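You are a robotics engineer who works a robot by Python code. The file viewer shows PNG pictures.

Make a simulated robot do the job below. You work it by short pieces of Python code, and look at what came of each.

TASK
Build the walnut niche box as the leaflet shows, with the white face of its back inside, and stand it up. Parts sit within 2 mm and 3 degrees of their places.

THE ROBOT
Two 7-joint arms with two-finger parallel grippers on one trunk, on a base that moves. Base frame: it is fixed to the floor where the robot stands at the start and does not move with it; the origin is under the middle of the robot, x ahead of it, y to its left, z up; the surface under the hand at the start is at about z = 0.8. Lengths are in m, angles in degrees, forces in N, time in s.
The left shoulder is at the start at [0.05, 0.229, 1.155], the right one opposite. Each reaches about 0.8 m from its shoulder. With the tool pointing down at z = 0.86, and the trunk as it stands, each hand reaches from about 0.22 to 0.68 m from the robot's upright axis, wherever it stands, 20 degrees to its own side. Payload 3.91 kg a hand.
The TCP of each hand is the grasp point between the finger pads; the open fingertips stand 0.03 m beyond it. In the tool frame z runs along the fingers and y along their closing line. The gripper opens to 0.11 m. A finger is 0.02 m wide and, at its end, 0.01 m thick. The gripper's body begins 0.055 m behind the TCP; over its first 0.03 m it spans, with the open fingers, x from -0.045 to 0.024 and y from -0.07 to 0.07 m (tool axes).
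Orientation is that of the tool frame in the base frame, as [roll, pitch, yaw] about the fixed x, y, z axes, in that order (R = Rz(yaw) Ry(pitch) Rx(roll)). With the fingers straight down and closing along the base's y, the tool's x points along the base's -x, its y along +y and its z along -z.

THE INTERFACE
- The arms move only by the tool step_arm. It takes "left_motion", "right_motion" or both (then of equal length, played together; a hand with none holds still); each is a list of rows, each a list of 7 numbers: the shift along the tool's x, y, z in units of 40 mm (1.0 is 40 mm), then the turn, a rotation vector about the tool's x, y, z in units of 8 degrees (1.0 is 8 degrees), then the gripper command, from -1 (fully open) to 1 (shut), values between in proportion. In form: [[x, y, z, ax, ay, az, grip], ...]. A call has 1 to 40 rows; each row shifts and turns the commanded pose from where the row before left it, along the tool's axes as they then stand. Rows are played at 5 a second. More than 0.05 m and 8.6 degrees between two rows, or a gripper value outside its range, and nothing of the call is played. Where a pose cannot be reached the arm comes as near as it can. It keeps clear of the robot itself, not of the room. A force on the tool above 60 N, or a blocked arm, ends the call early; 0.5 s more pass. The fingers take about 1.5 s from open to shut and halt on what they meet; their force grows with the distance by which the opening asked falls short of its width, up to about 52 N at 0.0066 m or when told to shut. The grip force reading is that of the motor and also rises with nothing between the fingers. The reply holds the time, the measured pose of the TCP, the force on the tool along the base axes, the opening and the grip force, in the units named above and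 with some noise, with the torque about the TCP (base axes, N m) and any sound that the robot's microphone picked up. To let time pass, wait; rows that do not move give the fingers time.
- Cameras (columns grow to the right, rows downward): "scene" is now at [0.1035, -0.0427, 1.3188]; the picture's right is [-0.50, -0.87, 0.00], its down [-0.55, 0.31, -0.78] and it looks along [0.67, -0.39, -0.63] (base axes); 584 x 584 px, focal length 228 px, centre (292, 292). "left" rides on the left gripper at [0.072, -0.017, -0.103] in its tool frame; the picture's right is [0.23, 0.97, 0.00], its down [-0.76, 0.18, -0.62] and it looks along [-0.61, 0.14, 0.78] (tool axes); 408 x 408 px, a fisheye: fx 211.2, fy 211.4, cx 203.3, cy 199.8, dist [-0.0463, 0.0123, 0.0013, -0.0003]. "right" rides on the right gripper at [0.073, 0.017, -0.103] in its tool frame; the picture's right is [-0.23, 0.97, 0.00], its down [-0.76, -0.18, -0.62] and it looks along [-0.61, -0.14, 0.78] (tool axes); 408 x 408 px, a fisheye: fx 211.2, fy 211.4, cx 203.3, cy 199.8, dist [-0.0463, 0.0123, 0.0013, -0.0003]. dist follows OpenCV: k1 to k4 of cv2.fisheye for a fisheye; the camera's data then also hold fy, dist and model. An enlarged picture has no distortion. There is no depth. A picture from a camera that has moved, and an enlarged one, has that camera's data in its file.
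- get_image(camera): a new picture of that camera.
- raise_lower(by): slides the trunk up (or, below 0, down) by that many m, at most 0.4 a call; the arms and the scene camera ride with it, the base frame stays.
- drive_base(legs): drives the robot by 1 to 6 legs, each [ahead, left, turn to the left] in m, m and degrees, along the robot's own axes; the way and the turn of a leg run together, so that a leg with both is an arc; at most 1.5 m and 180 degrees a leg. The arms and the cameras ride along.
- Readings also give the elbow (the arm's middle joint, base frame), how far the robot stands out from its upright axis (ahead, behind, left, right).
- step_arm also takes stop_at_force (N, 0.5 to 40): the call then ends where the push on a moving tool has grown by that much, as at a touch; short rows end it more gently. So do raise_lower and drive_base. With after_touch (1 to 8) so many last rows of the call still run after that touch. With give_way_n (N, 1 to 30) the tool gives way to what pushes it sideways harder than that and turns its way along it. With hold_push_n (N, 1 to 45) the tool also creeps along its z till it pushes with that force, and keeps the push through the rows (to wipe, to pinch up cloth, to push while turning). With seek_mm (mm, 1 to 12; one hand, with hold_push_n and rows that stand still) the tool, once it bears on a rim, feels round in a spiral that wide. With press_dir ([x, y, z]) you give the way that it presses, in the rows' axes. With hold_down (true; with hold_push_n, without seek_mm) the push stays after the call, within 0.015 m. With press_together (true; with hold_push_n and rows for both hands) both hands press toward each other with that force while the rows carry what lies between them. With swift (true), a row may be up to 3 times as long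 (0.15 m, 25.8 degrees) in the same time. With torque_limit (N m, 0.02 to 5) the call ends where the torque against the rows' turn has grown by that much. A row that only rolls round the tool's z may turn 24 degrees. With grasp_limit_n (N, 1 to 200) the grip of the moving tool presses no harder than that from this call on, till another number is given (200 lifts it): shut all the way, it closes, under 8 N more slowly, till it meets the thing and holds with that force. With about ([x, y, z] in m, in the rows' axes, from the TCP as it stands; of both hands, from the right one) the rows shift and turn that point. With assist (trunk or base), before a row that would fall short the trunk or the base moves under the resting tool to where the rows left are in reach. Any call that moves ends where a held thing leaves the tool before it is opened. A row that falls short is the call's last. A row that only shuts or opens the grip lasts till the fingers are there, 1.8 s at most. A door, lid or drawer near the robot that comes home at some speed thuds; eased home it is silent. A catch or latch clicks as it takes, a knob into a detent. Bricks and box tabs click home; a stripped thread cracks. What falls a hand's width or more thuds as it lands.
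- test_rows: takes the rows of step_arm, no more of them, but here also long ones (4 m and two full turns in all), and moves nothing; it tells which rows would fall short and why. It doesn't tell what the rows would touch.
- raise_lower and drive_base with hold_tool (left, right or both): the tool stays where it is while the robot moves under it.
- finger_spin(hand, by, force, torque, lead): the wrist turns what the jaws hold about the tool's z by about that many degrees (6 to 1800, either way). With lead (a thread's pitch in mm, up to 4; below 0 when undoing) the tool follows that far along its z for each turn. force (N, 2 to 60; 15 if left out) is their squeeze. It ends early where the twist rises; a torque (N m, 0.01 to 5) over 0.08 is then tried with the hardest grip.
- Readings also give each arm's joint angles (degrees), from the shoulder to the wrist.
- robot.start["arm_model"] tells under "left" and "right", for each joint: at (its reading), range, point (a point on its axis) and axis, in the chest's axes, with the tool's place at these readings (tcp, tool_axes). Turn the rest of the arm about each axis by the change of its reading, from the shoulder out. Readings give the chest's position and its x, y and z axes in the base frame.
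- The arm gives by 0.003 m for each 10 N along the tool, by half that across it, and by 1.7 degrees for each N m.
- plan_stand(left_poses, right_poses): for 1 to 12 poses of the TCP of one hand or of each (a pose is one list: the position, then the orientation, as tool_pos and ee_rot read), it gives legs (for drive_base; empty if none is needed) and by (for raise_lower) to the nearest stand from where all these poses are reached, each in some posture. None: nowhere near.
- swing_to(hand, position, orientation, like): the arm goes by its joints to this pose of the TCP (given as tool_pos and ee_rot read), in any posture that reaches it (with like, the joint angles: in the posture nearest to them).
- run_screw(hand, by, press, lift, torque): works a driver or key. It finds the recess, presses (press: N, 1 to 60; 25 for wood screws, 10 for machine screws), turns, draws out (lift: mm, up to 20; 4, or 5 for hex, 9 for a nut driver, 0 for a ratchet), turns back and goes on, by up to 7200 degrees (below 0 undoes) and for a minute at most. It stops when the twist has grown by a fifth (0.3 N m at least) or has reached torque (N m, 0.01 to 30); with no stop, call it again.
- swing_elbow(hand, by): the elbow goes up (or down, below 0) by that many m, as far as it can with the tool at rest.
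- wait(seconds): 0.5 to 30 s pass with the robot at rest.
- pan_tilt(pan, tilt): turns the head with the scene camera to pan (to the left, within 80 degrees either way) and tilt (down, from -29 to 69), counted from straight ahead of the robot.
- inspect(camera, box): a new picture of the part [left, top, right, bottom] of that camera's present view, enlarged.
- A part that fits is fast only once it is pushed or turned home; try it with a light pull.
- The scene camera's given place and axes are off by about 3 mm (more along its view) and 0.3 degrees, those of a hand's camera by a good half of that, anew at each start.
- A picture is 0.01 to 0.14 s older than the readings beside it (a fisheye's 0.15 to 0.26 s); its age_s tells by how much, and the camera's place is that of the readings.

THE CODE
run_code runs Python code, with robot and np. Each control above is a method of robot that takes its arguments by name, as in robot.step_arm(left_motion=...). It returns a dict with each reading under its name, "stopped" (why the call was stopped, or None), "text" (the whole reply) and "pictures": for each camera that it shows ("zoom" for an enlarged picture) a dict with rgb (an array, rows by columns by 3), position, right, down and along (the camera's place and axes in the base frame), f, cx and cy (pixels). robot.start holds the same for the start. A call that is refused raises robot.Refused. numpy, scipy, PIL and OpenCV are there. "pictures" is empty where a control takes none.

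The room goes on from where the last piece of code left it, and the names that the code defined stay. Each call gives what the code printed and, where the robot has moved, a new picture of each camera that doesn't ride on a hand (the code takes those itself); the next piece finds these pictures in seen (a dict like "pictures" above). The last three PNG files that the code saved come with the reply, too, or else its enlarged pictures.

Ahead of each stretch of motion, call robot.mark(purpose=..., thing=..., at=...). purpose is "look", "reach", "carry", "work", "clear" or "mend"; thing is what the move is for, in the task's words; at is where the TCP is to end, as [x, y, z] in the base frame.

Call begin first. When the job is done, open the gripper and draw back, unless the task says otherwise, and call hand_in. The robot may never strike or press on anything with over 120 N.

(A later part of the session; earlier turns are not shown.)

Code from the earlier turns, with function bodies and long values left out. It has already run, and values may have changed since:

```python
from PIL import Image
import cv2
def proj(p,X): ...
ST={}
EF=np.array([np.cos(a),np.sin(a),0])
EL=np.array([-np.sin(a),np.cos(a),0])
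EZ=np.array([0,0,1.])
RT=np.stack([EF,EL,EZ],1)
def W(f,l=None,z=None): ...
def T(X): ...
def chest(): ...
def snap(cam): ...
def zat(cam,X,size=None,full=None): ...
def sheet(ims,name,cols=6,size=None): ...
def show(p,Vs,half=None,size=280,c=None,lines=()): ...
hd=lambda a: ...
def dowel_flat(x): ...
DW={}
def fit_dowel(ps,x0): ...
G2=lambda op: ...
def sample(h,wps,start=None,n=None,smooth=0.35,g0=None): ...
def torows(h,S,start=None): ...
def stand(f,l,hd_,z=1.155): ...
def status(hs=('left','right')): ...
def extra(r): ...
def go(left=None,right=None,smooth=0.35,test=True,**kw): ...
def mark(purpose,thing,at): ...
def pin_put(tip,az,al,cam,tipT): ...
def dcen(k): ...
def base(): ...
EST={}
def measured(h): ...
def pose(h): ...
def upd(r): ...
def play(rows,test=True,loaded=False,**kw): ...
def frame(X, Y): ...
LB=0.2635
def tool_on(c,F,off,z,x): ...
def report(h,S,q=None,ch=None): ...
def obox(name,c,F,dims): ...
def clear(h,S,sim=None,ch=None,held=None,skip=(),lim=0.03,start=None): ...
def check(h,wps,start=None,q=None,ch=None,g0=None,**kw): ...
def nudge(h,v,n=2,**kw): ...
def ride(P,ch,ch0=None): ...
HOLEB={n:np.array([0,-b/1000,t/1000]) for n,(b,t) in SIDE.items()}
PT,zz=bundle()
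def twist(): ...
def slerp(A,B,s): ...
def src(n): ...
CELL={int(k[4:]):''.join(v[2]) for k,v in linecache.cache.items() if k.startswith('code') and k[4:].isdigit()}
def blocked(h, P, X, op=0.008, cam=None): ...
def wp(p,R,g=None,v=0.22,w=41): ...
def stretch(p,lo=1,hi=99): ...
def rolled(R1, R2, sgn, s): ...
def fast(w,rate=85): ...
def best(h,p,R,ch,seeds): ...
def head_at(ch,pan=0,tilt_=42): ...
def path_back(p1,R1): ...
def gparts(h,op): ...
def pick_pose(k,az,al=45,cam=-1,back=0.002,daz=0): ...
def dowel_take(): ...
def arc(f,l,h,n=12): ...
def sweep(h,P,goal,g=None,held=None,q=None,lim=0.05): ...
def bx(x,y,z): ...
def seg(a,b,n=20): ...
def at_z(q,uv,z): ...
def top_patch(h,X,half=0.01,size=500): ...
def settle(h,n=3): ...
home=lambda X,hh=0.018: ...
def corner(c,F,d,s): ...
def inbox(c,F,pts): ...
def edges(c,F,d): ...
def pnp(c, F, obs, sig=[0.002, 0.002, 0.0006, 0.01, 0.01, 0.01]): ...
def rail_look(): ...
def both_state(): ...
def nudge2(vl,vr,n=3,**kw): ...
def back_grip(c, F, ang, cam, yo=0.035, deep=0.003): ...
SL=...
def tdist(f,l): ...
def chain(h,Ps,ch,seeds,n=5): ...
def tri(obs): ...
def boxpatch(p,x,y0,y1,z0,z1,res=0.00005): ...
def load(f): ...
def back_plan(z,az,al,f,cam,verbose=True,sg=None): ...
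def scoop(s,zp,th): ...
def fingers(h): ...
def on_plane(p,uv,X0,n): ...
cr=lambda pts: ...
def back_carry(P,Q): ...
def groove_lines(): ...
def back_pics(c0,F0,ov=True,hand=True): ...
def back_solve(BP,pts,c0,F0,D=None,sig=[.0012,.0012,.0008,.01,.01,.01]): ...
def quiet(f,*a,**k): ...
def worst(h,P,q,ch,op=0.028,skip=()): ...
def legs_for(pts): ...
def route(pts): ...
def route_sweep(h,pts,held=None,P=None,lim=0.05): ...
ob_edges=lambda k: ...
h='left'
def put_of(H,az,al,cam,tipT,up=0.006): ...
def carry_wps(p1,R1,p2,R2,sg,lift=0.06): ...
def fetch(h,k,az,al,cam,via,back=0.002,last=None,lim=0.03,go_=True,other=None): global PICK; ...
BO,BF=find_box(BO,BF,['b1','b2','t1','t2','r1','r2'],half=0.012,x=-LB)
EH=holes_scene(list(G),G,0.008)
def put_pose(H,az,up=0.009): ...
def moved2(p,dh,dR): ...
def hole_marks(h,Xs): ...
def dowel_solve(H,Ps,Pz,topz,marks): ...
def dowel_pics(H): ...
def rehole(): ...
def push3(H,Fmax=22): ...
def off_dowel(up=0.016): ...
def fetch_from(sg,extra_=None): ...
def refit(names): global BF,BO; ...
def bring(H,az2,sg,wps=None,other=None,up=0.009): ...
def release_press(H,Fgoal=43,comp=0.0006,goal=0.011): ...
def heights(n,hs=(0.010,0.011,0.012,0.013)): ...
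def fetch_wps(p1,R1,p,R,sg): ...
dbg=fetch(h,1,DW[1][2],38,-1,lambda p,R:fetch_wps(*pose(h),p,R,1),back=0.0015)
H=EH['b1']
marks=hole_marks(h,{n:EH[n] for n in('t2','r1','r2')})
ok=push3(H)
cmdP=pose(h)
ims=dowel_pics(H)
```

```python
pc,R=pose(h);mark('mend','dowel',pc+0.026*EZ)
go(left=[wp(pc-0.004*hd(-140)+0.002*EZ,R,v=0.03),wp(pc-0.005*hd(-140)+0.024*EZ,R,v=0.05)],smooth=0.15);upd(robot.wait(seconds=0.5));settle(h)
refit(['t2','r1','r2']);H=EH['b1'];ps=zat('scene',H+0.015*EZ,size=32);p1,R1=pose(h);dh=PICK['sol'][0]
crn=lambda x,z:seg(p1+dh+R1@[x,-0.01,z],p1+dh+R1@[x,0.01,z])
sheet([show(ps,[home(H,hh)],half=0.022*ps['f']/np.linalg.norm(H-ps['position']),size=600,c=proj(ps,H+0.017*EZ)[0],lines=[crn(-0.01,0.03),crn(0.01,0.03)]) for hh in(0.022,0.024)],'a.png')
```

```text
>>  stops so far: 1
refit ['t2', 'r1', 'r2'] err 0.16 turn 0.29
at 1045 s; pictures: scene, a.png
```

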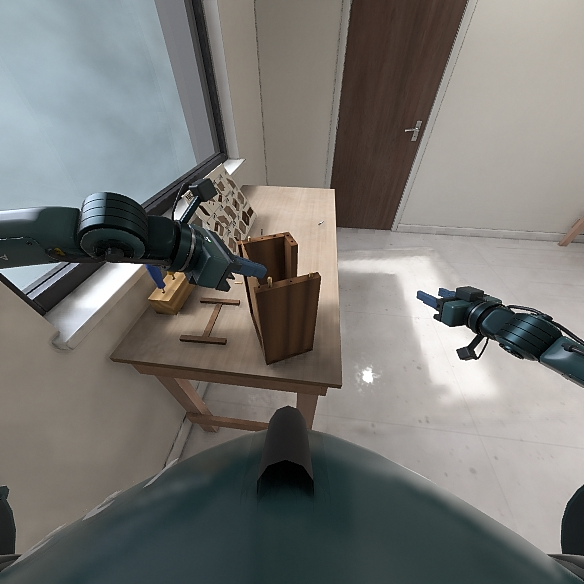

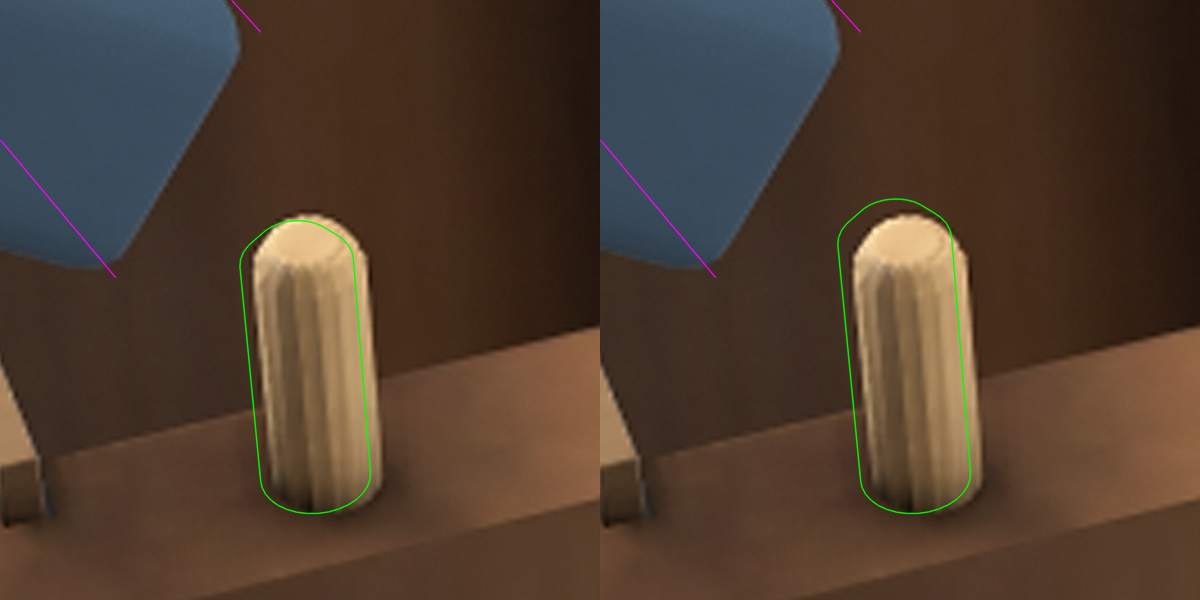

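```python
def press_top(h,H,h0,dh,goal=0.011,Fgoal=42.5,first=0.008,step=0.008):
    pc,R=pose(h);sx=-np.sign(R[2,0]);cp=np.array([sx*0.0098,0,0.0287]);pT=H+h0*EZ-R@cp-dh;mark('work','dowel',pT-(h0-goal)*EZ)
    go(**{h:[wp(pT+0.004*EZ,R,v=0.04),wp(pT,R,v=0.02),wp(pT-first*EZ,R,v=0.02)]},smooth=0.15,loaded=True,test=False)
    for i in range(9):
        F=T(ST[h+'_force']);ms=[measured(h) for j in range(3)];m=T(np.mean([a+b@cp for a,b in ms],0)+dh-H);print('F',np.round(F,1),'contact at',np.round(m*1000,1))
        if ST['stopped'] or F[2]>Fgoal-1.2 or (m[2]<goal-0.001 and F[2]>33) or np.hypot(m[0],m[1])>0.0045 or np.hypot(F[0],F[1])>8: break
        lat=-0.6*m*[1,1,0]*(np.hypot(m[0],m[1])>0.001)
        nudge(h,W(lat)-float(np.clip((Fgoal-F[2])*0.001,0.002,step))*EZ,n=3)
    PICK['pT']=pT-(h0-goal)*EZ
    ps=zat('scene',H+0.01*EZ,size=28);Image.fromarray(show(stretch(ps),[home(H,goal)],half=0.022*ps['f']/np.linalg.norm(H-ps['position']),size=600,c=proj(ps,H+0.01*EZ)[0])).save('a.png')
EH['b1']=H=H-0.0008*EF;press_top(h,H,0.0226,dh)
```

```text
>>  stops so far: 1
F [ 1.3  3.  15.1] contact at [-1.3  0.7 22.1]
>>  stops so far: 1
F [ 0.5  1.9 24. ] contact at [-1.4  1.2 19.3]
>>  stops so far: 1
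F [ 0.3  2.7 33.1] contact at [-0.3  0.2 14.8]
>>  stops so far: 1
F [ 1.   1.1 38.3] contact at [-1.3 -0.6 11.4]
>>  stops so far: 1
F [ 0.3  1.9 42.9] contact at [-1.   0.2  9.8]
at 1050 s; pictures: scene, a.png
```

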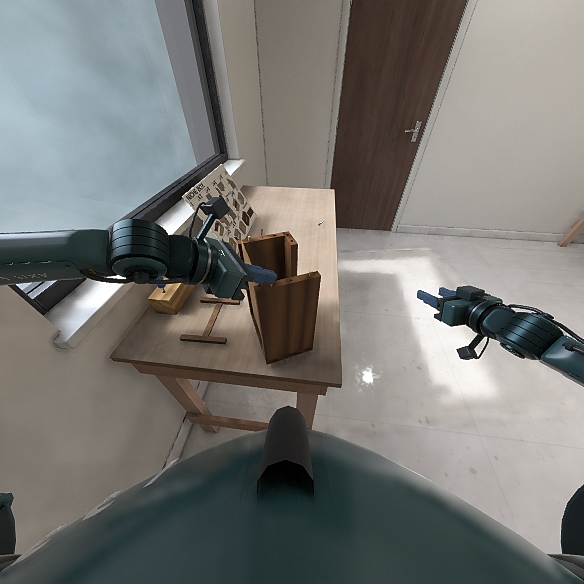

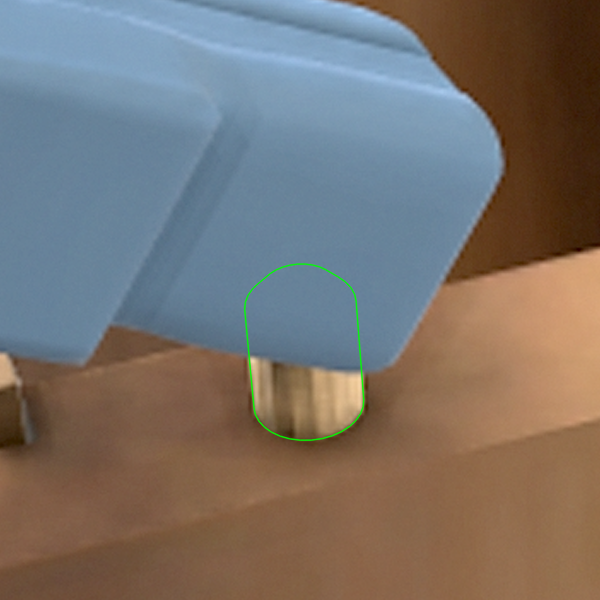

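```python
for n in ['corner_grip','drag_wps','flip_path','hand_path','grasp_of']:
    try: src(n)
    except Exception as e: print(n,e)
for k in sorted(CELL):
    s_=CELL[k]
    if ('corner_grip' in s_ or 'drag_wps' in s_ or 'set_held' in s_) and ('go(' in s_ or 'play(' in s_): print('#',k,len(s_))
print({k:np.round(T(v),4).tolist() for k,v in PT.items() if k.startswith('B')})
```

```text
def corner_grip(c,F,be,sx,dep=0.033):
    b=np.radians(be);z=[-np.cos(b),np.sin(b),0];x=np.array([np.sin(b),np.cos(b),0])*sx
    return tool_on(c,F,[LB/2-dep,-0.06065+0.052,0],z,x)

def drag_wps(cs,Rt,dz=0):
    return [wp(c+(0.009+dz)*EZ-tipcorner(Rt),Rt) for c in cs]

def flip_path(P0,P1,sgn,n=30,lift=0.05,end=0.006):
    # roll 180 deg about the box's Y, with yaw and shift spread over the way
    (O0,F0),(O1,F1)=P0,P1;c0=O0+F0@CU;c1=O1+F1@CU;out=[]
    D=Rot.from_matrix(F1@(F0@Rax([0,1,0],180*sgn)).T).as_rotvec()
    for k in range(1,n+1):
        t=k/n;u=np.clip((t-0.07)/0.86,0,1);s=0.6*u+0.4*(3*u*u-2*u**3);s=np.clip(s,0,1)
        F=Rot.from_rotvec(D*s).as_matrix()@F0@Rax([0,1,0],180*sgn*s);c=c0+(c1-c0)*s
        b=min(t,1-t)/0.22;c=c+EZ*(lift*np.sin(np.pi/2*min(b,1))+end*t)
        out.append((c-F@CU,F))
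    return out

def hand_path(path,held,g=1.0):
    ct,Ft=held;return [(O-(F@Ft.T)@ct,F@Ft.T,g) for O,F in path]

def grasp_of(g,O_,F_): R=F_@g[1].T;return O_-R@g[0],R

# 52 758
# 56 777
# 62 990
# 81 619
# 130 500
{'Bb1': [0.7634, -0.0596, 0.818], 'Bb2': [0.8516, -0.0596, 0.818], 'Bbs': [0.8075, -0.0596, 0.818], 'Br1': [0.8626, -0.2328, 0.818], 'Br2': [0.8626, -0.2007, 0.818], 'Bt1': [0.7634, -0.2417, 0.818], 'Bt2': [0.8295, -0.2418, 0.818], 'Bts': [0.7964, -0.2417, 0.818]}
at 1050 s; pictures: none, as the robot has not moved
```

```python
SR=[[40,40,-60,90,50,-40,0],[40,40,-60,90,50,-40,-100],[40,40,-60,90,50,-40,100],[10,40,-20,90,-60,60,0],[10,40,-20,90,-60,60,120],[10,40,-20,90,-60,60,-120]]
DS=[0.018,0.14,0.2];CB=np.array([-LB-0.009,-0.07,0.1])     # side B in the box's axes
Zt=PT['Bt1']-PT['Bb1'];Zt/=np.linalg.norm(Zt);FB=np.stack([EZ,np.cross(Zt,EZ),Zt],1);cB=PT['Bb1']-FB@(HOLEB['b1']+[-LB,0,0]-CB);print(np.round(T(cB),4),np.round(RT.T@FB,3).T.tolist())
def rgrip(c,F,be,sy,zo=0.055,dep=0.002):
    b=np.radians(be);z=np.array([0,-np.cos(b),-np.sin(b)]);y=np.array([sy,0,0.]);return tool_on(c,F,[0,0.07-dep,zo],z,np.cross(y,z))
def lgrip(c,F,sy,zo=0.008,dep=0.012):
    z=np.array([0,1.,0]);y=np.array([sy,0,0.]);return tool_on(c,F,[0,-0.07+dep,zo],z,np.cross(y,z))
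cE=W(0.53,-0.17,0.809);cBg=BO+BF@CB
def m_(h,P,ch,seeds=None):
    b=best(h,*P,ch,seeds or (SR if h=='right' else SL[:6]));return 'none' if b is None else '%d %s'%(b[2],np.round(b[0]).astype(int).tolist())
for G_ in((0.2,-0.05,25),(0.17,-0.03,20)):
    ch=stand(*G_,z=1.233);print('=====',G_)
    for k,az in((8,115),(5,2),(12,25)): print('d',k,m_('right',pick_pose(k,az,30,-1)[:2],ch))
    tipT=pick_pose(8,0,30,-1)[2]
    for n in('r2','t2'): print(n,m_('right',pin_put(EH[n],65,30,-1,tipT),ch))
    for sy in(1,-1): print('rgrip',sy,m_('right',rgrip(cE,FB,50,sy),ch))
    for sy in(1,-1): print('lplace',sy,m_('left',lgrip(cBg,BF,sy),ch))
    FH=frame(-EZ,hd(-35));cH=W(0.56,-0.08,1.05)
    for sy in(1,-1): print('hand-over r',sy,m_('right',rgrip(cH,FH,50,sy),ch),' l',m_('left',lgrip(cH,FH,sy),ch))
```

```text
[ 0.8014 -0.1506  0.809 ] [[0.0, 0.0, 1.0], [-1.0, 0.0, 0.0], [-0.0, -1.0, 0.0]]
===== (0.2, -0.05, 25)
d 8 55 [50, 44, -72, 80, 92, -60, -66]
d 5 52 [56, 30, -76, 66, 35, -62, 70]
d 12 65 [41, 71, -71, 79, 73, -31, 13]
r2 13 [86, 51, -90, 130, 37, -47, -120]
t2 20 [89, 56, -94, 124, 45, -37, -130]
rgrip 1 38 [-23, 61, -69, 94, 57, 76, 61]
rgrip -1 36 [-18, 61, -76, 94, -120, -79, 60]
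lplace 1 22 [17, 0, -51, 113, -57, -66, 143]
lplace -1 30 [35, 11, -67, 113, -47, -83, -24]
hand-over r 1 23 [10, 100, -59, 120, 24, 57, -60]  l 15 [4, 14, -64, 129, -8, -29, 108]
hand-over r -1 23 [4, 101, -54, 120, 26, 57, 119]  l 15 [8, 16, -67, 129, -14, -30, -64]
===== (0.17, -0.03, 20)
d 8 51 [55, 36, -74, 67, -83, 63, 104]
d 5 43 [59, 21, -76, 51, 39, -56, 60]
d 12 61 [38, 57, -53, 64, 73, -41, -6]
r2 21 [91, 48, -96, 123, 44, -38, -127]
t2 28 [97, 51, -103, 115, 54, -28, -137]
rgrip 1 42 [-14, 64, -72, 93, 56, 72, 68]
rgrip -1 26 [-40, 54, -34, 93, 35, 60, -99]
lplace 1 21 [20, -1, -49, 110, -59, -68, 145]
lplace -1 30 [32, 7, -61, 109, -51, -81, -26]
hand-over r 1 32 [-25, 56, 13, 111, -33, 65, -2]  l 19 [6, 11, -62, 125, -14, -30, 112]
hand-over r -1 32 [-16, 38, 21, 111, 129, -78, 13]  l 18 [11, 13, -66, 125, -20, -32, -57]
at 1050 s; pictures: none, as the robot has not moved
```

```python
obox('d_b1',EH['b1']+0.006*EZ,BF,[0.012,0.008,0.008]);G_=(0.17,-0.04,22);zt=chest()[0][2];chG=stand(*G_,z=zt);ch0=stand(*base()[0],base()[1],z=zt)
FH=frame(-EZ,hd(-25));Ra=lgrip(cH,FH,-1)[1];P=ride((W(0.17,-0.04,1.15)+0.47*hd(22)+0.24*hd(112),Ra),ch0,chG);print(np.round(T(P[0]),3))
w0=off_dowel(0.02);w=[w0]+fast([wp(w0['p']+0.05*EZ+0.04*EF,slerp(w0['R'],P[1],0.12)),wp(*P,G2(0.045))],60)
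S=sample('left',w);s=report('left',S);o=clear('left',S[5:],None,lim=0.04)
pts=[(0.30,0.62,-45),(0.13,0.3,-5),G_];route_sweep('left',pts,P=P);route_sweep('right',pts)
if s['err']<0.001 and all(v[0]>0.012 for v in o.values()):
    mark('clear','dowel',P[0]);go(left=w,swift=True,loaded=True);settle('left');refit(['t2','r1','r2']);heights('b1')
```

```text
[0.881 0.292 1.15 ]
left n 14 err 0.0 margin 19 elbow z min 1.2 q end [42, 85, -56, 121, 29, 15, -41]
left clear: all > 40
leg distance 0.386 left clear: all > 50
leg distance 0.386 right clear: all > 50
>>  stops so far: 1
refit ['t2', 'r1', 'r2'] err 0.13 turn -0.1
at 1054 s; pictures: scene, a.png
```

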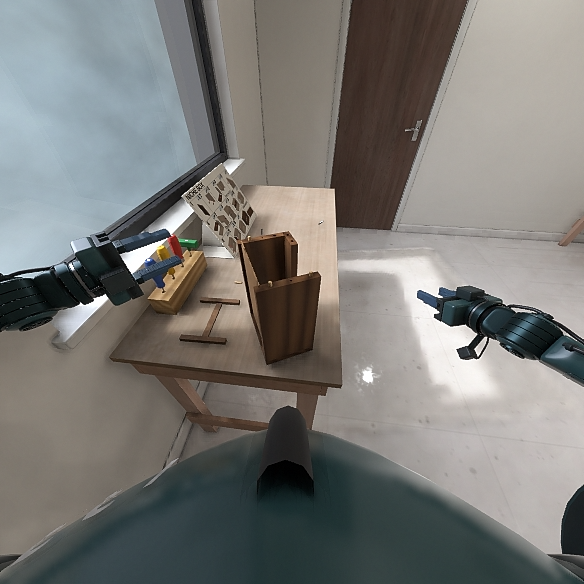

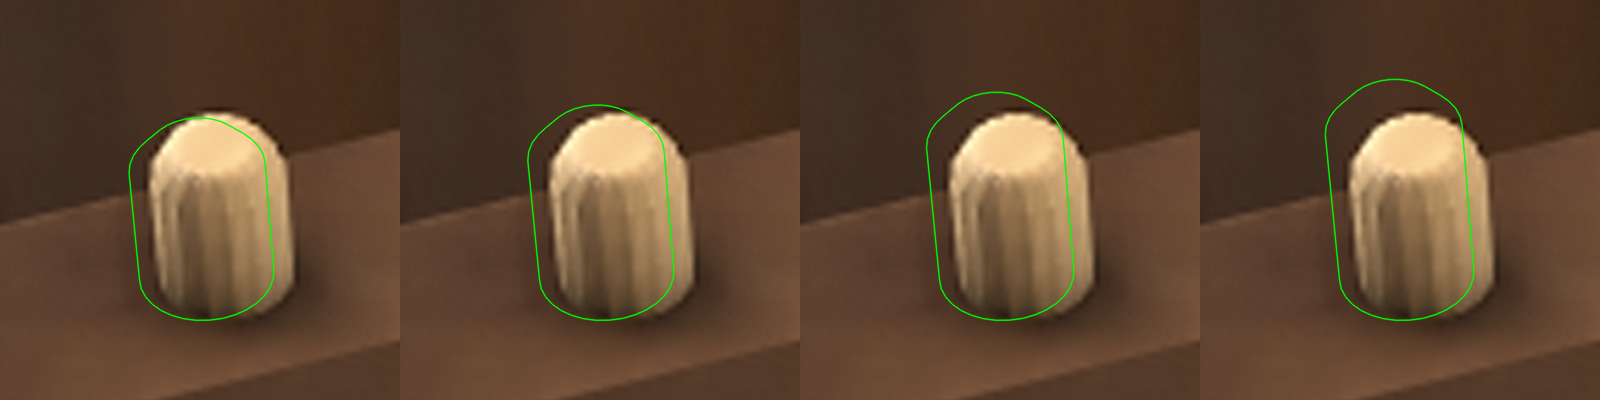

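```python
mark('reach','dowel',dcen(8));r=route(pts)
r=upd(robot.pan_tilt(pan=-22,tilt=46));extra(r);settle('left');settle('right');status()
p=snap('scene');Image.fromarray(cv2.resize(p['rgb'],(1168,1168),interpolation=cv2.INTER_CUBIC)).save('s.png')
```

```text
>>  stops so far: 1
base [ 0.1629 -0.0308] 21.5 None
>>  stops so far: 1
left T [ 505.   362.5 1148.4] z [ 0.905 -0.426 -0.   ] x [0.426 0.905 0.   ] F [ 0.6  0.1 -0.3] M [-0.02 -0.01  0.  ] w 0.0444 gf 0.0 q [44, 86, -59, 121, 33, 15, -44] el [0.04 0.5  1.21]
right T [ 756.8 -180.4  998.3] z [ 0.774  0.475 -0.419] x [-0.358 -0.217 -0.908] F [ 0.1 -0.9  0. ] M [-0.04  0.01  0.03] w 0.0494 gf 0.0 q [-2, 70, -16, 116, 21, -27, 49] el [ 0.41 -0.49  1.12]
at 1065 s; pictures: scene, s.png
```

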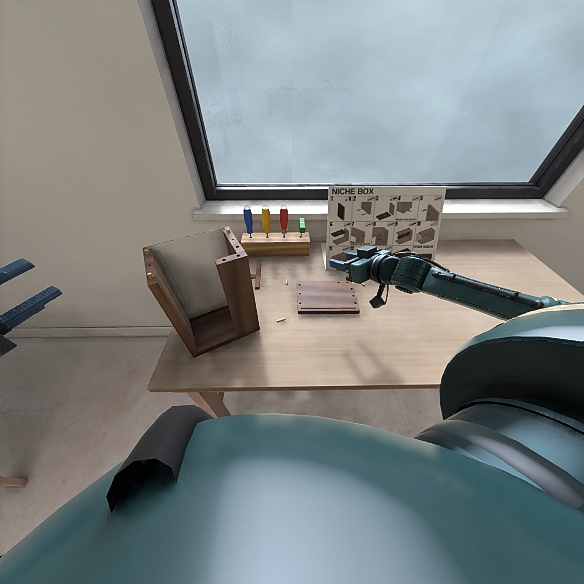

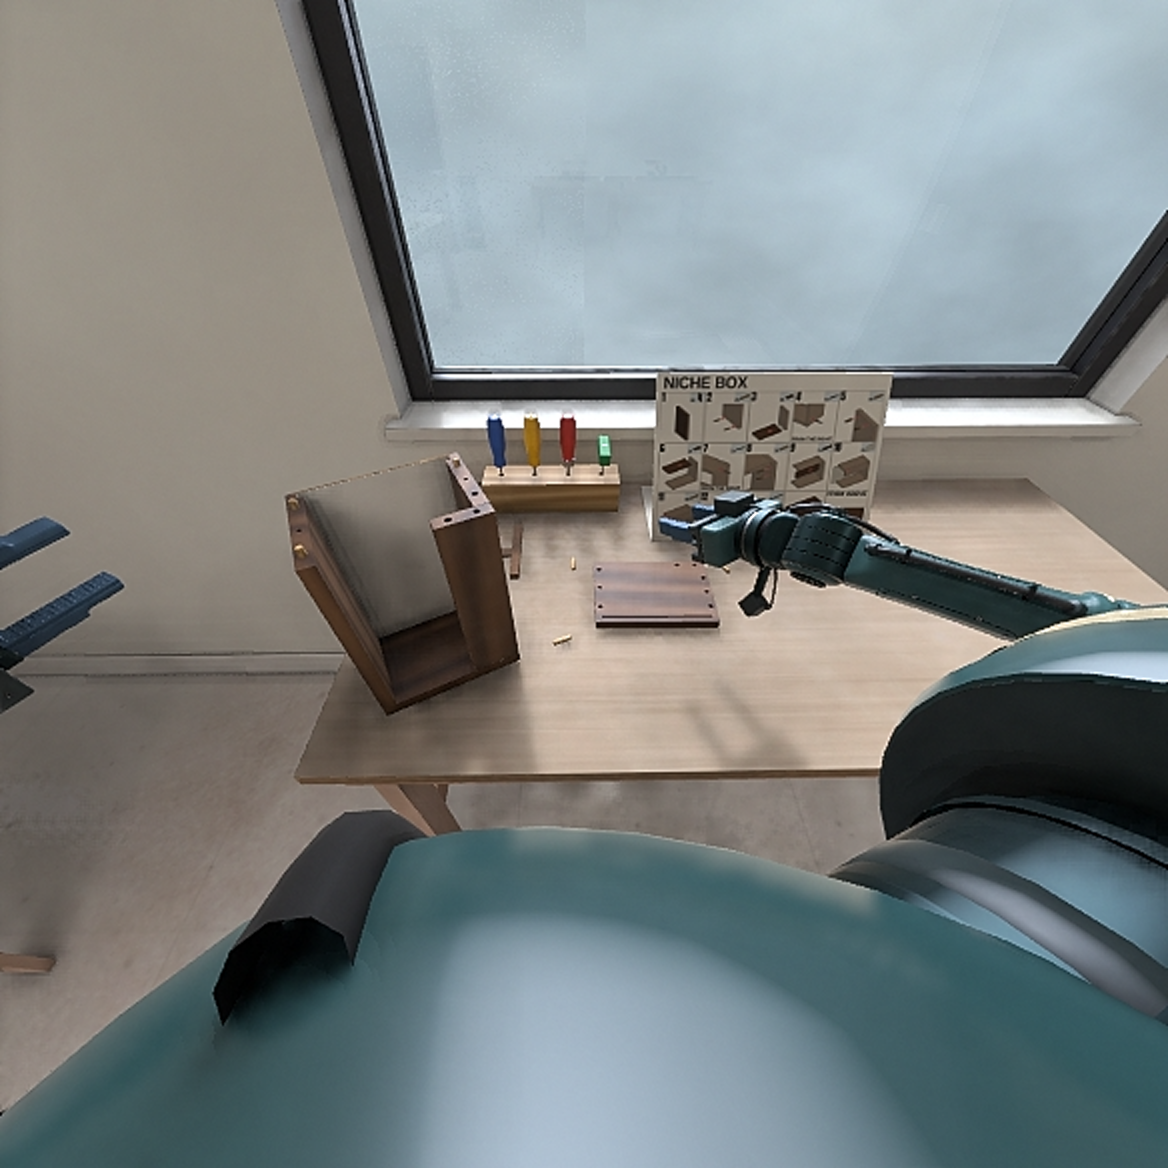

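```python
refit(['t2','r1','r2']);dbg=[]
for k in (5,8):
    qq=zat('scene',dcen(k),size=40);x,e=fit_dowel([qq],DW[k]);print(k,np.round((x-DW[k])*[1000,1000,1],2));DW[k]=x;dbg.append(show(qq,[dowel_flat(x)]))
sheet(dbg,'b.png',cols=3);h='right'
def carry_wps(p1,R1,p2,R2,sg,lift=0.05):
    top=p2[2]+0.03;out=-0.05*R2[:,2]*[1,1,0]
    at=lambda a,z,t:wp(np.r_[(p1*(1-a)+a*(p2+out))[:2],z],rolled(R1,R2,sg,t))
    return [wp(p1+lift*EZ,R1,v=0.18)]+fast([at(0.25,p1[2]+0.16,0.3),at(0.6,top-0.02,0.65),at(1.0,top,0.97)],80)+[wp(p2+0.012*EZ,R2,v=0.12),wp(p2,R2,v=0.05)]
def fetch_wps(p1,R1,p,R,sg):
    out=-0.05*R1[:,2]*[1,1,0]*(p1[2]>1.05)
    at=lambda a,z,t:wp(np.r_[((p1+out)*(1-a)+a*p)[:2],z],rolled(R1,R,sg,t) if sg else slerp(R1,R,t))
    return fast([at(0.0,p1[2]+0.01,0.05),at(0.55,p1[2]-0.03,0.5),at(0.9,0.94,0.95)],80)
P0=pose(h);q0=np.array(ST['right_joint angles'],float)
for k,az,n,az2,sg in((5,DW[5][2],'r2',65,0),(12,DW[12][2],'t2',70,1),(8,DW[8][2]+180,'r1',65,1)):
    p,R,tipT,dT=pick_pose(k,az,30,-1,back=0.0015);print('== dowel',k)
    s=check(h,fetch_wps(*P0,p,R,sg)+[wp(p+0.05*EZ,R,G2(0.026)),wp(p,R)],start=P0,q=q0,skip=('apron',),lim=0.03)
    p2,R2=put_of(EH[n],az2,30,-1,tipT)
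    s2=check(h,carry_wps(p,R,p2,R2,-1),start=(p,R),q=s['q'][-1],g0=1.0,skip=('apron',),lim=0.03);print('view',round(blocked(h,(p2,R2),EH[n])*1000))
    P0=(p2+0.02*EZ,R2);q0=s2['q'][-1]
```

```text
refit ['t2', 'r1', 'r2'] err 0.17 turn -0.04
5 [0.4  0.11 0.07]
8 [ 0.21  0.03 -0.23]
== dowel 5
right n 9 err 0.0 margin 28 elbow z min 1.04 q end [49, 16, -45, 50, 20, -62, 46]
right clear: finger-table 0@8, finger-B 11@8
right n 21 err 0.0 margin 16 elbow z min 1.04 q end [76, 49, -76, 122, 50, -46, -140]
right clear: finger-table 11@0, finger-xrail 17@20, finger-B 24@0, finger-xtop 26@20
view 9
== dowel 12
right n 18 err 0.0 margin 15 elbow z min 1.12 q end [48, 61, -71, 63, 83, -36, -5]
right clear: finger-table 0@17, finger-B 17@17
right n 20 err 0.0 margin 5 elbow z min 1.13 q end [73, 52, -71, 111, 71, -39, -167]
right clear: finger-table 11@0, finger-xtop 17@19, finger-xrail 20@19, finger-B 27@0
view 26
== dowel 8
right n 14 err 0.0 margin 6 elbow z min 1.1 q end [59, 38, -82, 66, 103, -60, -77]
right clear: finger-table 0@13, finger-xrail 27@6, finger-xtop 28@6
right n 16 err 0.0 margin 18 elbow z min 1.1 q end [76, 55, -75, 122, 55, -42, -146]
right clear: finger-table 11@0, finger-xrail 17@15, finger-xtop 18@15
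view 16
at 1065 s; pictures: b.png
```

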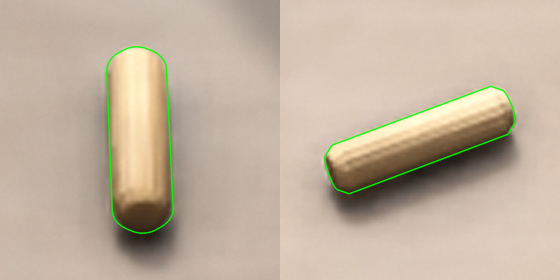

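```python
dbg=fetch(h,5,DW[5][2],30,-1,lambda p,R:[wp(p+0.09*EZ-0.03*EF-0.03*EL,slerp(pose(h)[1],R,0.8))],back=0.0015,last=0.045*EZ);sheet(dbg,'a.png')
qq=zat('scene',dcen(12),size=40);Image.fromarray(show(qq,[dowel_flat(DW[12])])).save('b.png')
```

```text
right n 10 err 0.0 margin 28 elbow z min 1.03 q end [49, 16, -44, 52, 20, -64, 46]
right clear: finger-table 12@8, finger-B 14@8
>>  stops so far: 1
right T [861.  -14.7 842.8] z [ 0.502  0.017 -0.865] x [-0.864 -0.034 -0.502] F [0.3 0.5 0. ] M [-0.05  0.02 -0.02] w 0.0266 gf 0.2 q [48, 15, -41, 52, 17, -65, 44] el [ 0.53 -0.2   1.04]
hand offset [0.73 0.55 1.02]
at 1068 s; pictures: scene, a.png, b.png
```

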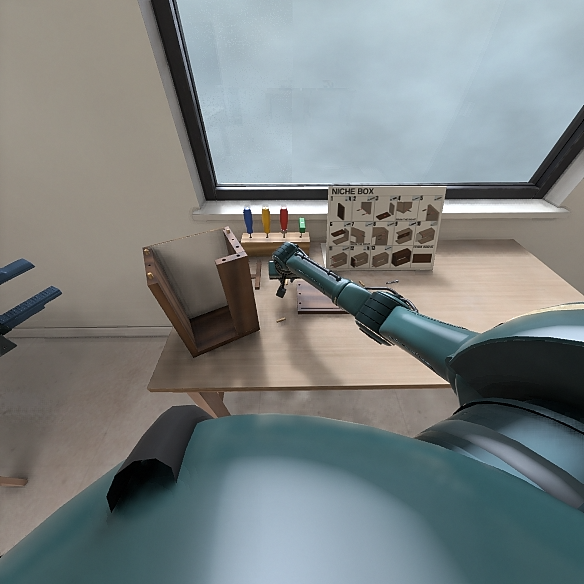

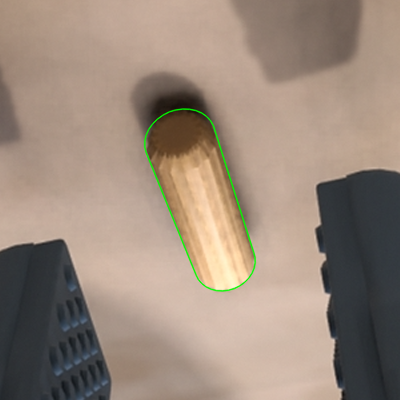

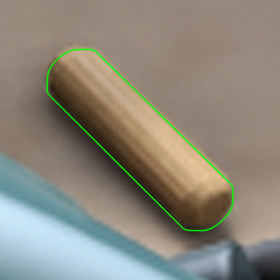

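```python
x,e=fit_dowel([qq],DW[12]);print(np.round((x-DW[12])*[1000,1000,1],2));DW[12]=x
H=EH['r2'];dowel_take();bring(H,68,-1)
marks=hole_marks(h,{n:EH[n] for n in('t2','r1')})
q=snap(h);Image.fromarray(cv2.resize(q['rgb'],(612,612),interpolation=cv2.INTER_CUBIC)).save('b.png')
```

```text
[ 0.43 -0.02 -0.11]
>>  stops so far: 1
>>  stops so far: 1
taken: F [ 0.3 -0.1 -0.4] w 0.0061 gf 52.2
right n 21 err 0.0 margin 18 elbow z min 1.04 q end [73, 49, -72, 120, 55, -45, -148]
right clear: held-xrail 9@20, held-table 11@0, finger-table 11@0, finger-xrail 20@20, finger-B 24@0
right clear: finger-xrail -1@0
>>  stops so far: 1
off target [-0.6 -0.5 -1.4]
right T [ 646.1   88.9 1124. ] z [ 0.331  0.804 -0.495] x [0.186 0.458 0.869] F [ 1.7 -1.   1.3] M [ 0.01 -0.02  0.01] w 0.006 gf 51.4 q [69, 48, -68, 121, 54, -47, -150] el [ 0.57 -0.36  1.16]
marks ['t2', 'r1']
at 1075 s; pictures: scene, a.png, b.png
```

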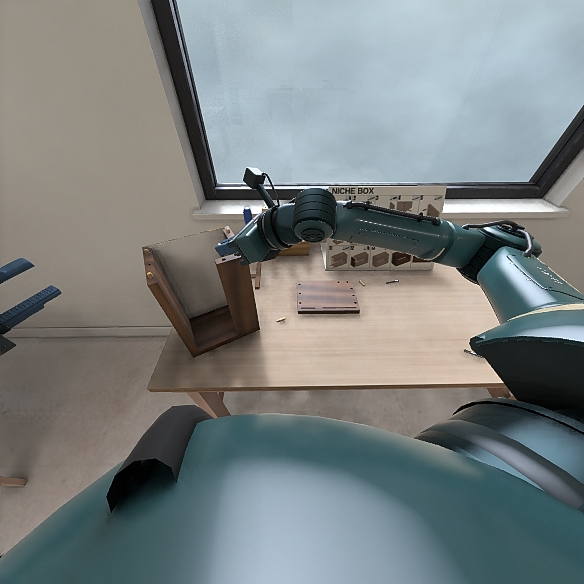

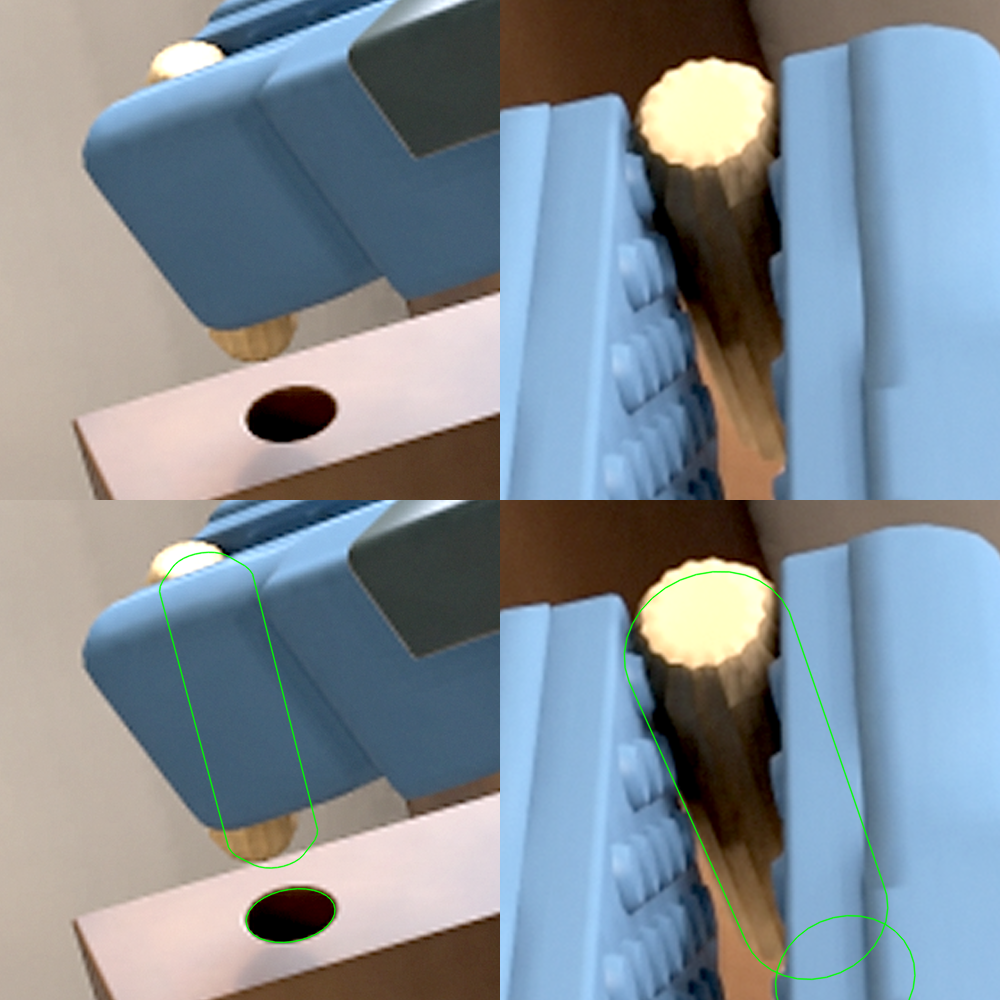

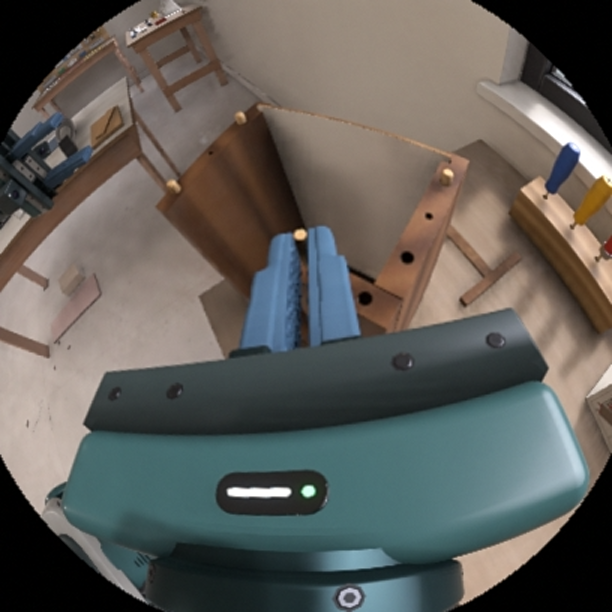

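```python
ims=dowel_solve(H,[(148,80),(155,55),(172,43),(192,41),(215,47),(226,58),(211,333),(220,348),(238,358),(260,362),(282,353),(294,338),(297,318)],[(185,305),(215,378),(242,438),(270,458)],(205,113),marks);sheet(ims,'b.png',cols=2)
ok=push3(H);print(ok)
cmdP=pose(h);EST[h]=measured(h);ims=dowel_pics(H);EST[h]=cmdP;sheet([ims[0],ims[2]],'a.png',cols=2)
```

```text
hand [0.2  0.8  0.52] [0.05 0.09 0.12] in hand [0.58 0.23 0.41] axis [-0.022  0.005 -1.   ] rms 0.78 tip-H [-0.51  0.94  8.65] +- [0.3  0.14 0.22]
free length 10.8
>>  stops so far: 1
F [ 0.7 -0.7  4.5] at [-0.2 -0.5 -5.1] cmd [ 0.  0. -7.]
>>  stops so far: 1
F [ 0.9 -1.5  7.8] at [-1.7 -1.8 -9.3] cmd [  0.   0. -13.]
>>  stops so far: 1
F [ 1.3 -1.3 10.4] at [ -1.2  -1.5 -11.5] cmd [  0.    0.  -16.7]
True
at 1079 s; pictures: scene, b.png, a.png
```

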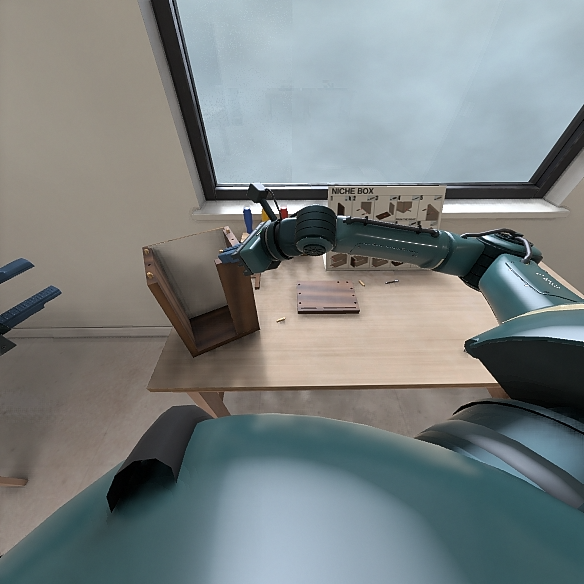

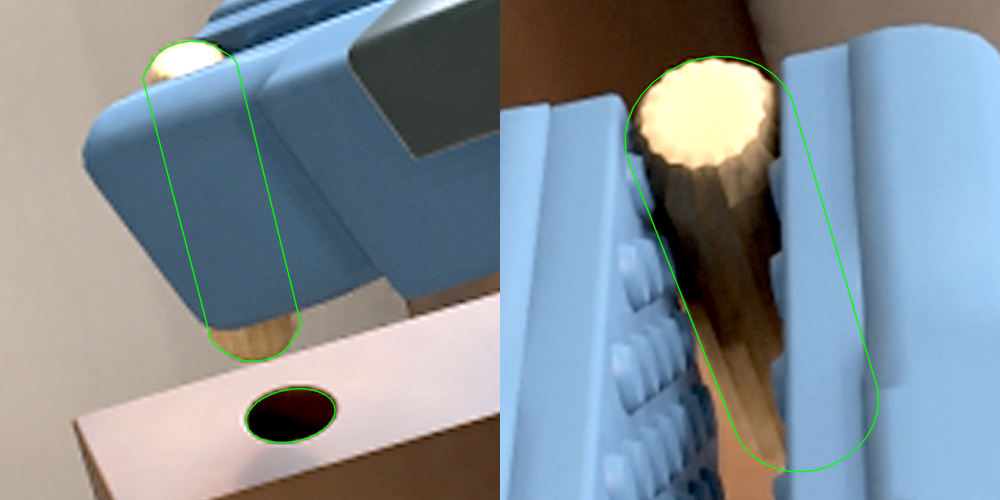

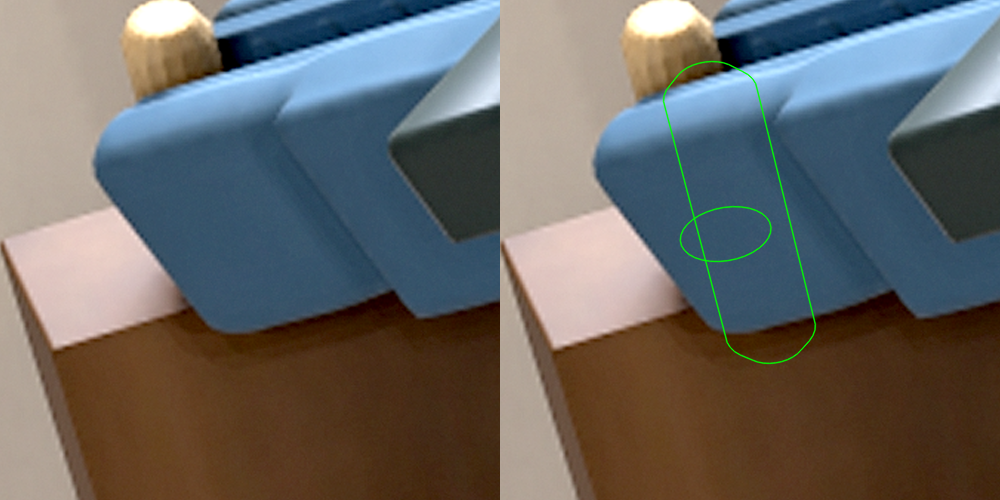

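```python
def release_up(H,h0):
    h=PICK['h'];p2,deep=PICK['p2'],PICK['deep'];pc,R=pose(h);dh=PICK['sol'][0];m=np.mean([measured(h)[0] for i in range(3)],0)+dh
    sx=-np.sign(R[2,0]);cp=np.array([sx*0.0098,0,0.0287]);pT=H+h0*EZ-R@cp;g=G2(0.014);mark('work','dowel',pT-(h0-0.011)*EZ)
    S=sample(h,[wp(m-0.001*EZ,R,v=0.04)],smooth=0.1);rows=torows(h,S)+[[0,0,0,0,0,0,g]]
    top=np.r_[m[:2],pT[2]+0.005];S2=sample(h,[wp(top,R,v=0.06),wp(pT+0.006*EZ,R,1.0,v=0.05)],start=S[-1][:2],g0=g,smooth=0.1);rows+=torows(h,S2,start=S[-1][:2])
    play({h:rows},test=False,loaded=True);upd(robot.wait(seconds=0.5));settle(h);p1,R1=pose(h)
    ps=zat('scene',H+0.015*EZ,size=32);crn=lambda x,z:seg(p1+dh+R1@[x,-0.01,z],p1+dh+R1@[x,0.01,z])
    sheet([show(ps,[home(H,hh)],half=0.022*ps['f']/np.linalg.norm(H-ps['position']),size=600,c=proj(ps,H+0.017*EZ)[0],lines=[crn(-0.01,0.03),crn(0.01,0.03)]) for hh in(h0,)],'a.png')
release_up(H,0.0248)
```

```text
>>  stops so far: 1
at 1081 s; pictures: scene, a.png
```

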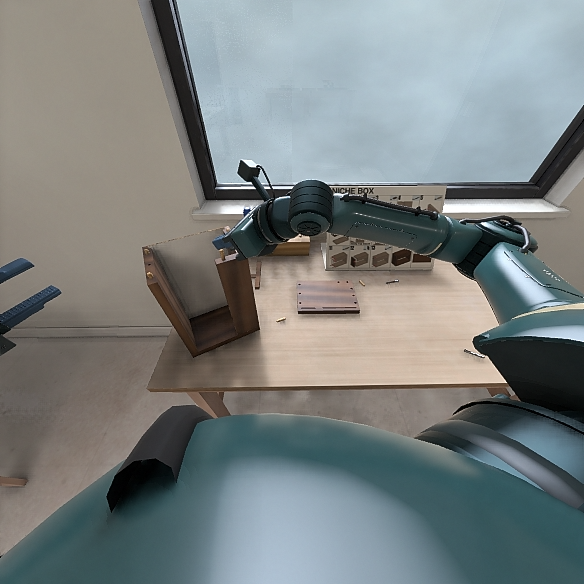

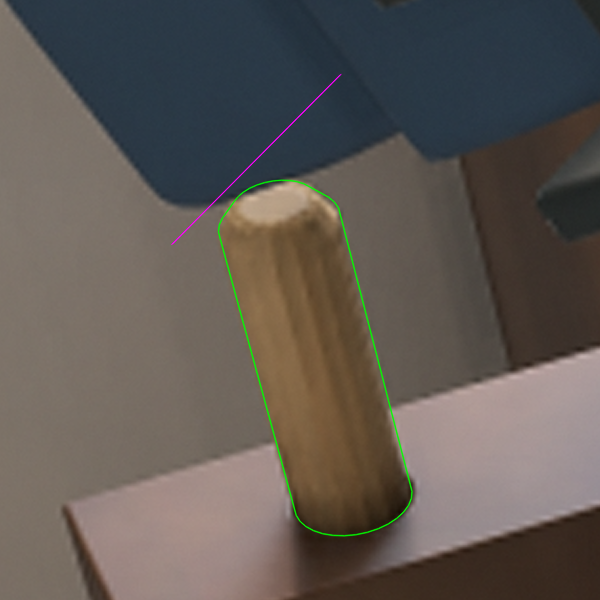

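```python
press_top(h,H,0.0246,PICK['sol'][0],Fgoal=42,first=0.007,step=0.007)
```

```text
>>  stops so far: 1
F [ 0.7 -0.3  9.9] contact at [-0.3  0.9 24.4]
>>  stops so far: 1
F [ 1.6 -0.5 15.6] contact at [ 0.9  1.7 20.8]
>>  stops so far: 1
F [ 2.1  4.2 21.4] contact at [ 0.2  2.  18.1]
>>  stops so far: 1
F [ 2.7  3.1 26.2] contact at [-0.4  2.  16.1]
>>  stops so far: 1
F [ 0.2  8.1 32.9] contact at [-2.5  2.2 13.4]
at 1086 s; pictures: scene, a.png
```

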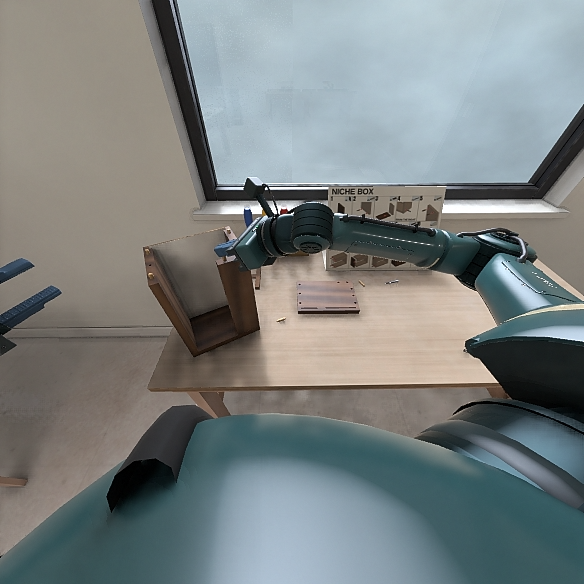

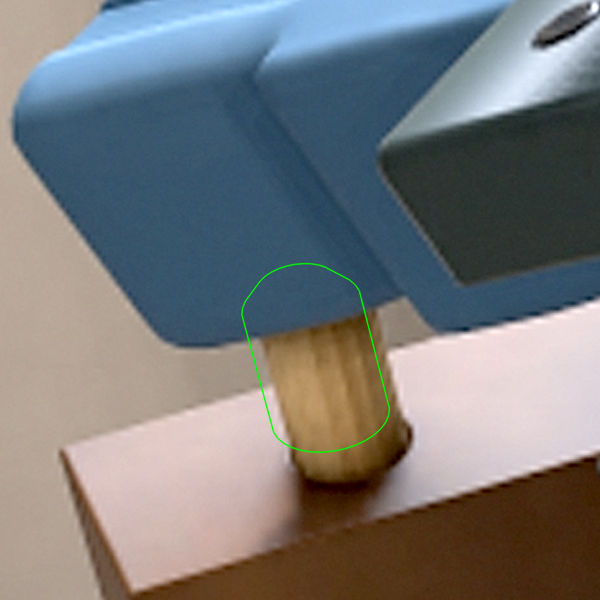

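```python
def press_more(h,H,Fgoal=41.5,n=4,first=None):
    pc,R=pose(h);sx=-np.sign(R[2,0]);cp=np.array([sx*0.0098,0,0.0287]);dh=PICK['sol'][0]
    for i in range(n):
        F=T(ST[h+'_force'])
        if F[2]>Fgoal-1.2: break
        lat=np.array([F[0],F[1],0])*0.00022*(np.hypot(F[0],F[1])>2.5) if (first is None or i) else np.array(first)
        nudge(h,W(lat)-float(np.clip((Fgoal-F[2])*0.0009,0.002,0.005))*EZ,n=3)
        F=T(ST[h+'_force']);ms=[measured(h) for j in range(3)];m=T(np.mean([a+b@cp for a,b in ms],0)+dh-H);print('F',np.round(F,1),'contact at',np.round(m*1000,1))
        if ST['stopped'] or np.hypot(F[0],F[1])>9: break
    ps=zat('scene',H+0.01*EZ,size=28);Image.fromarray(show(stretch(ps),[home(H,0.011)],half=0.022*ps['f']/np.linalg.norm(H-ps['position']),size=600,c=proj(ps,H+0.01*EZ)[0])).save('a.png')
press_more(h,H,first=[0.0012,0.0018,0])
```

```text
>>  stops so far: 1
F [ 0.8  5.6 36.6] contact at [-0.6  3.4 11.3]
>>  stops so far: 1
F [ 0.3  5.  41.6] contact at [0.6 3.6 9.1]
at 1088 s; pictures: scene, a.png
```

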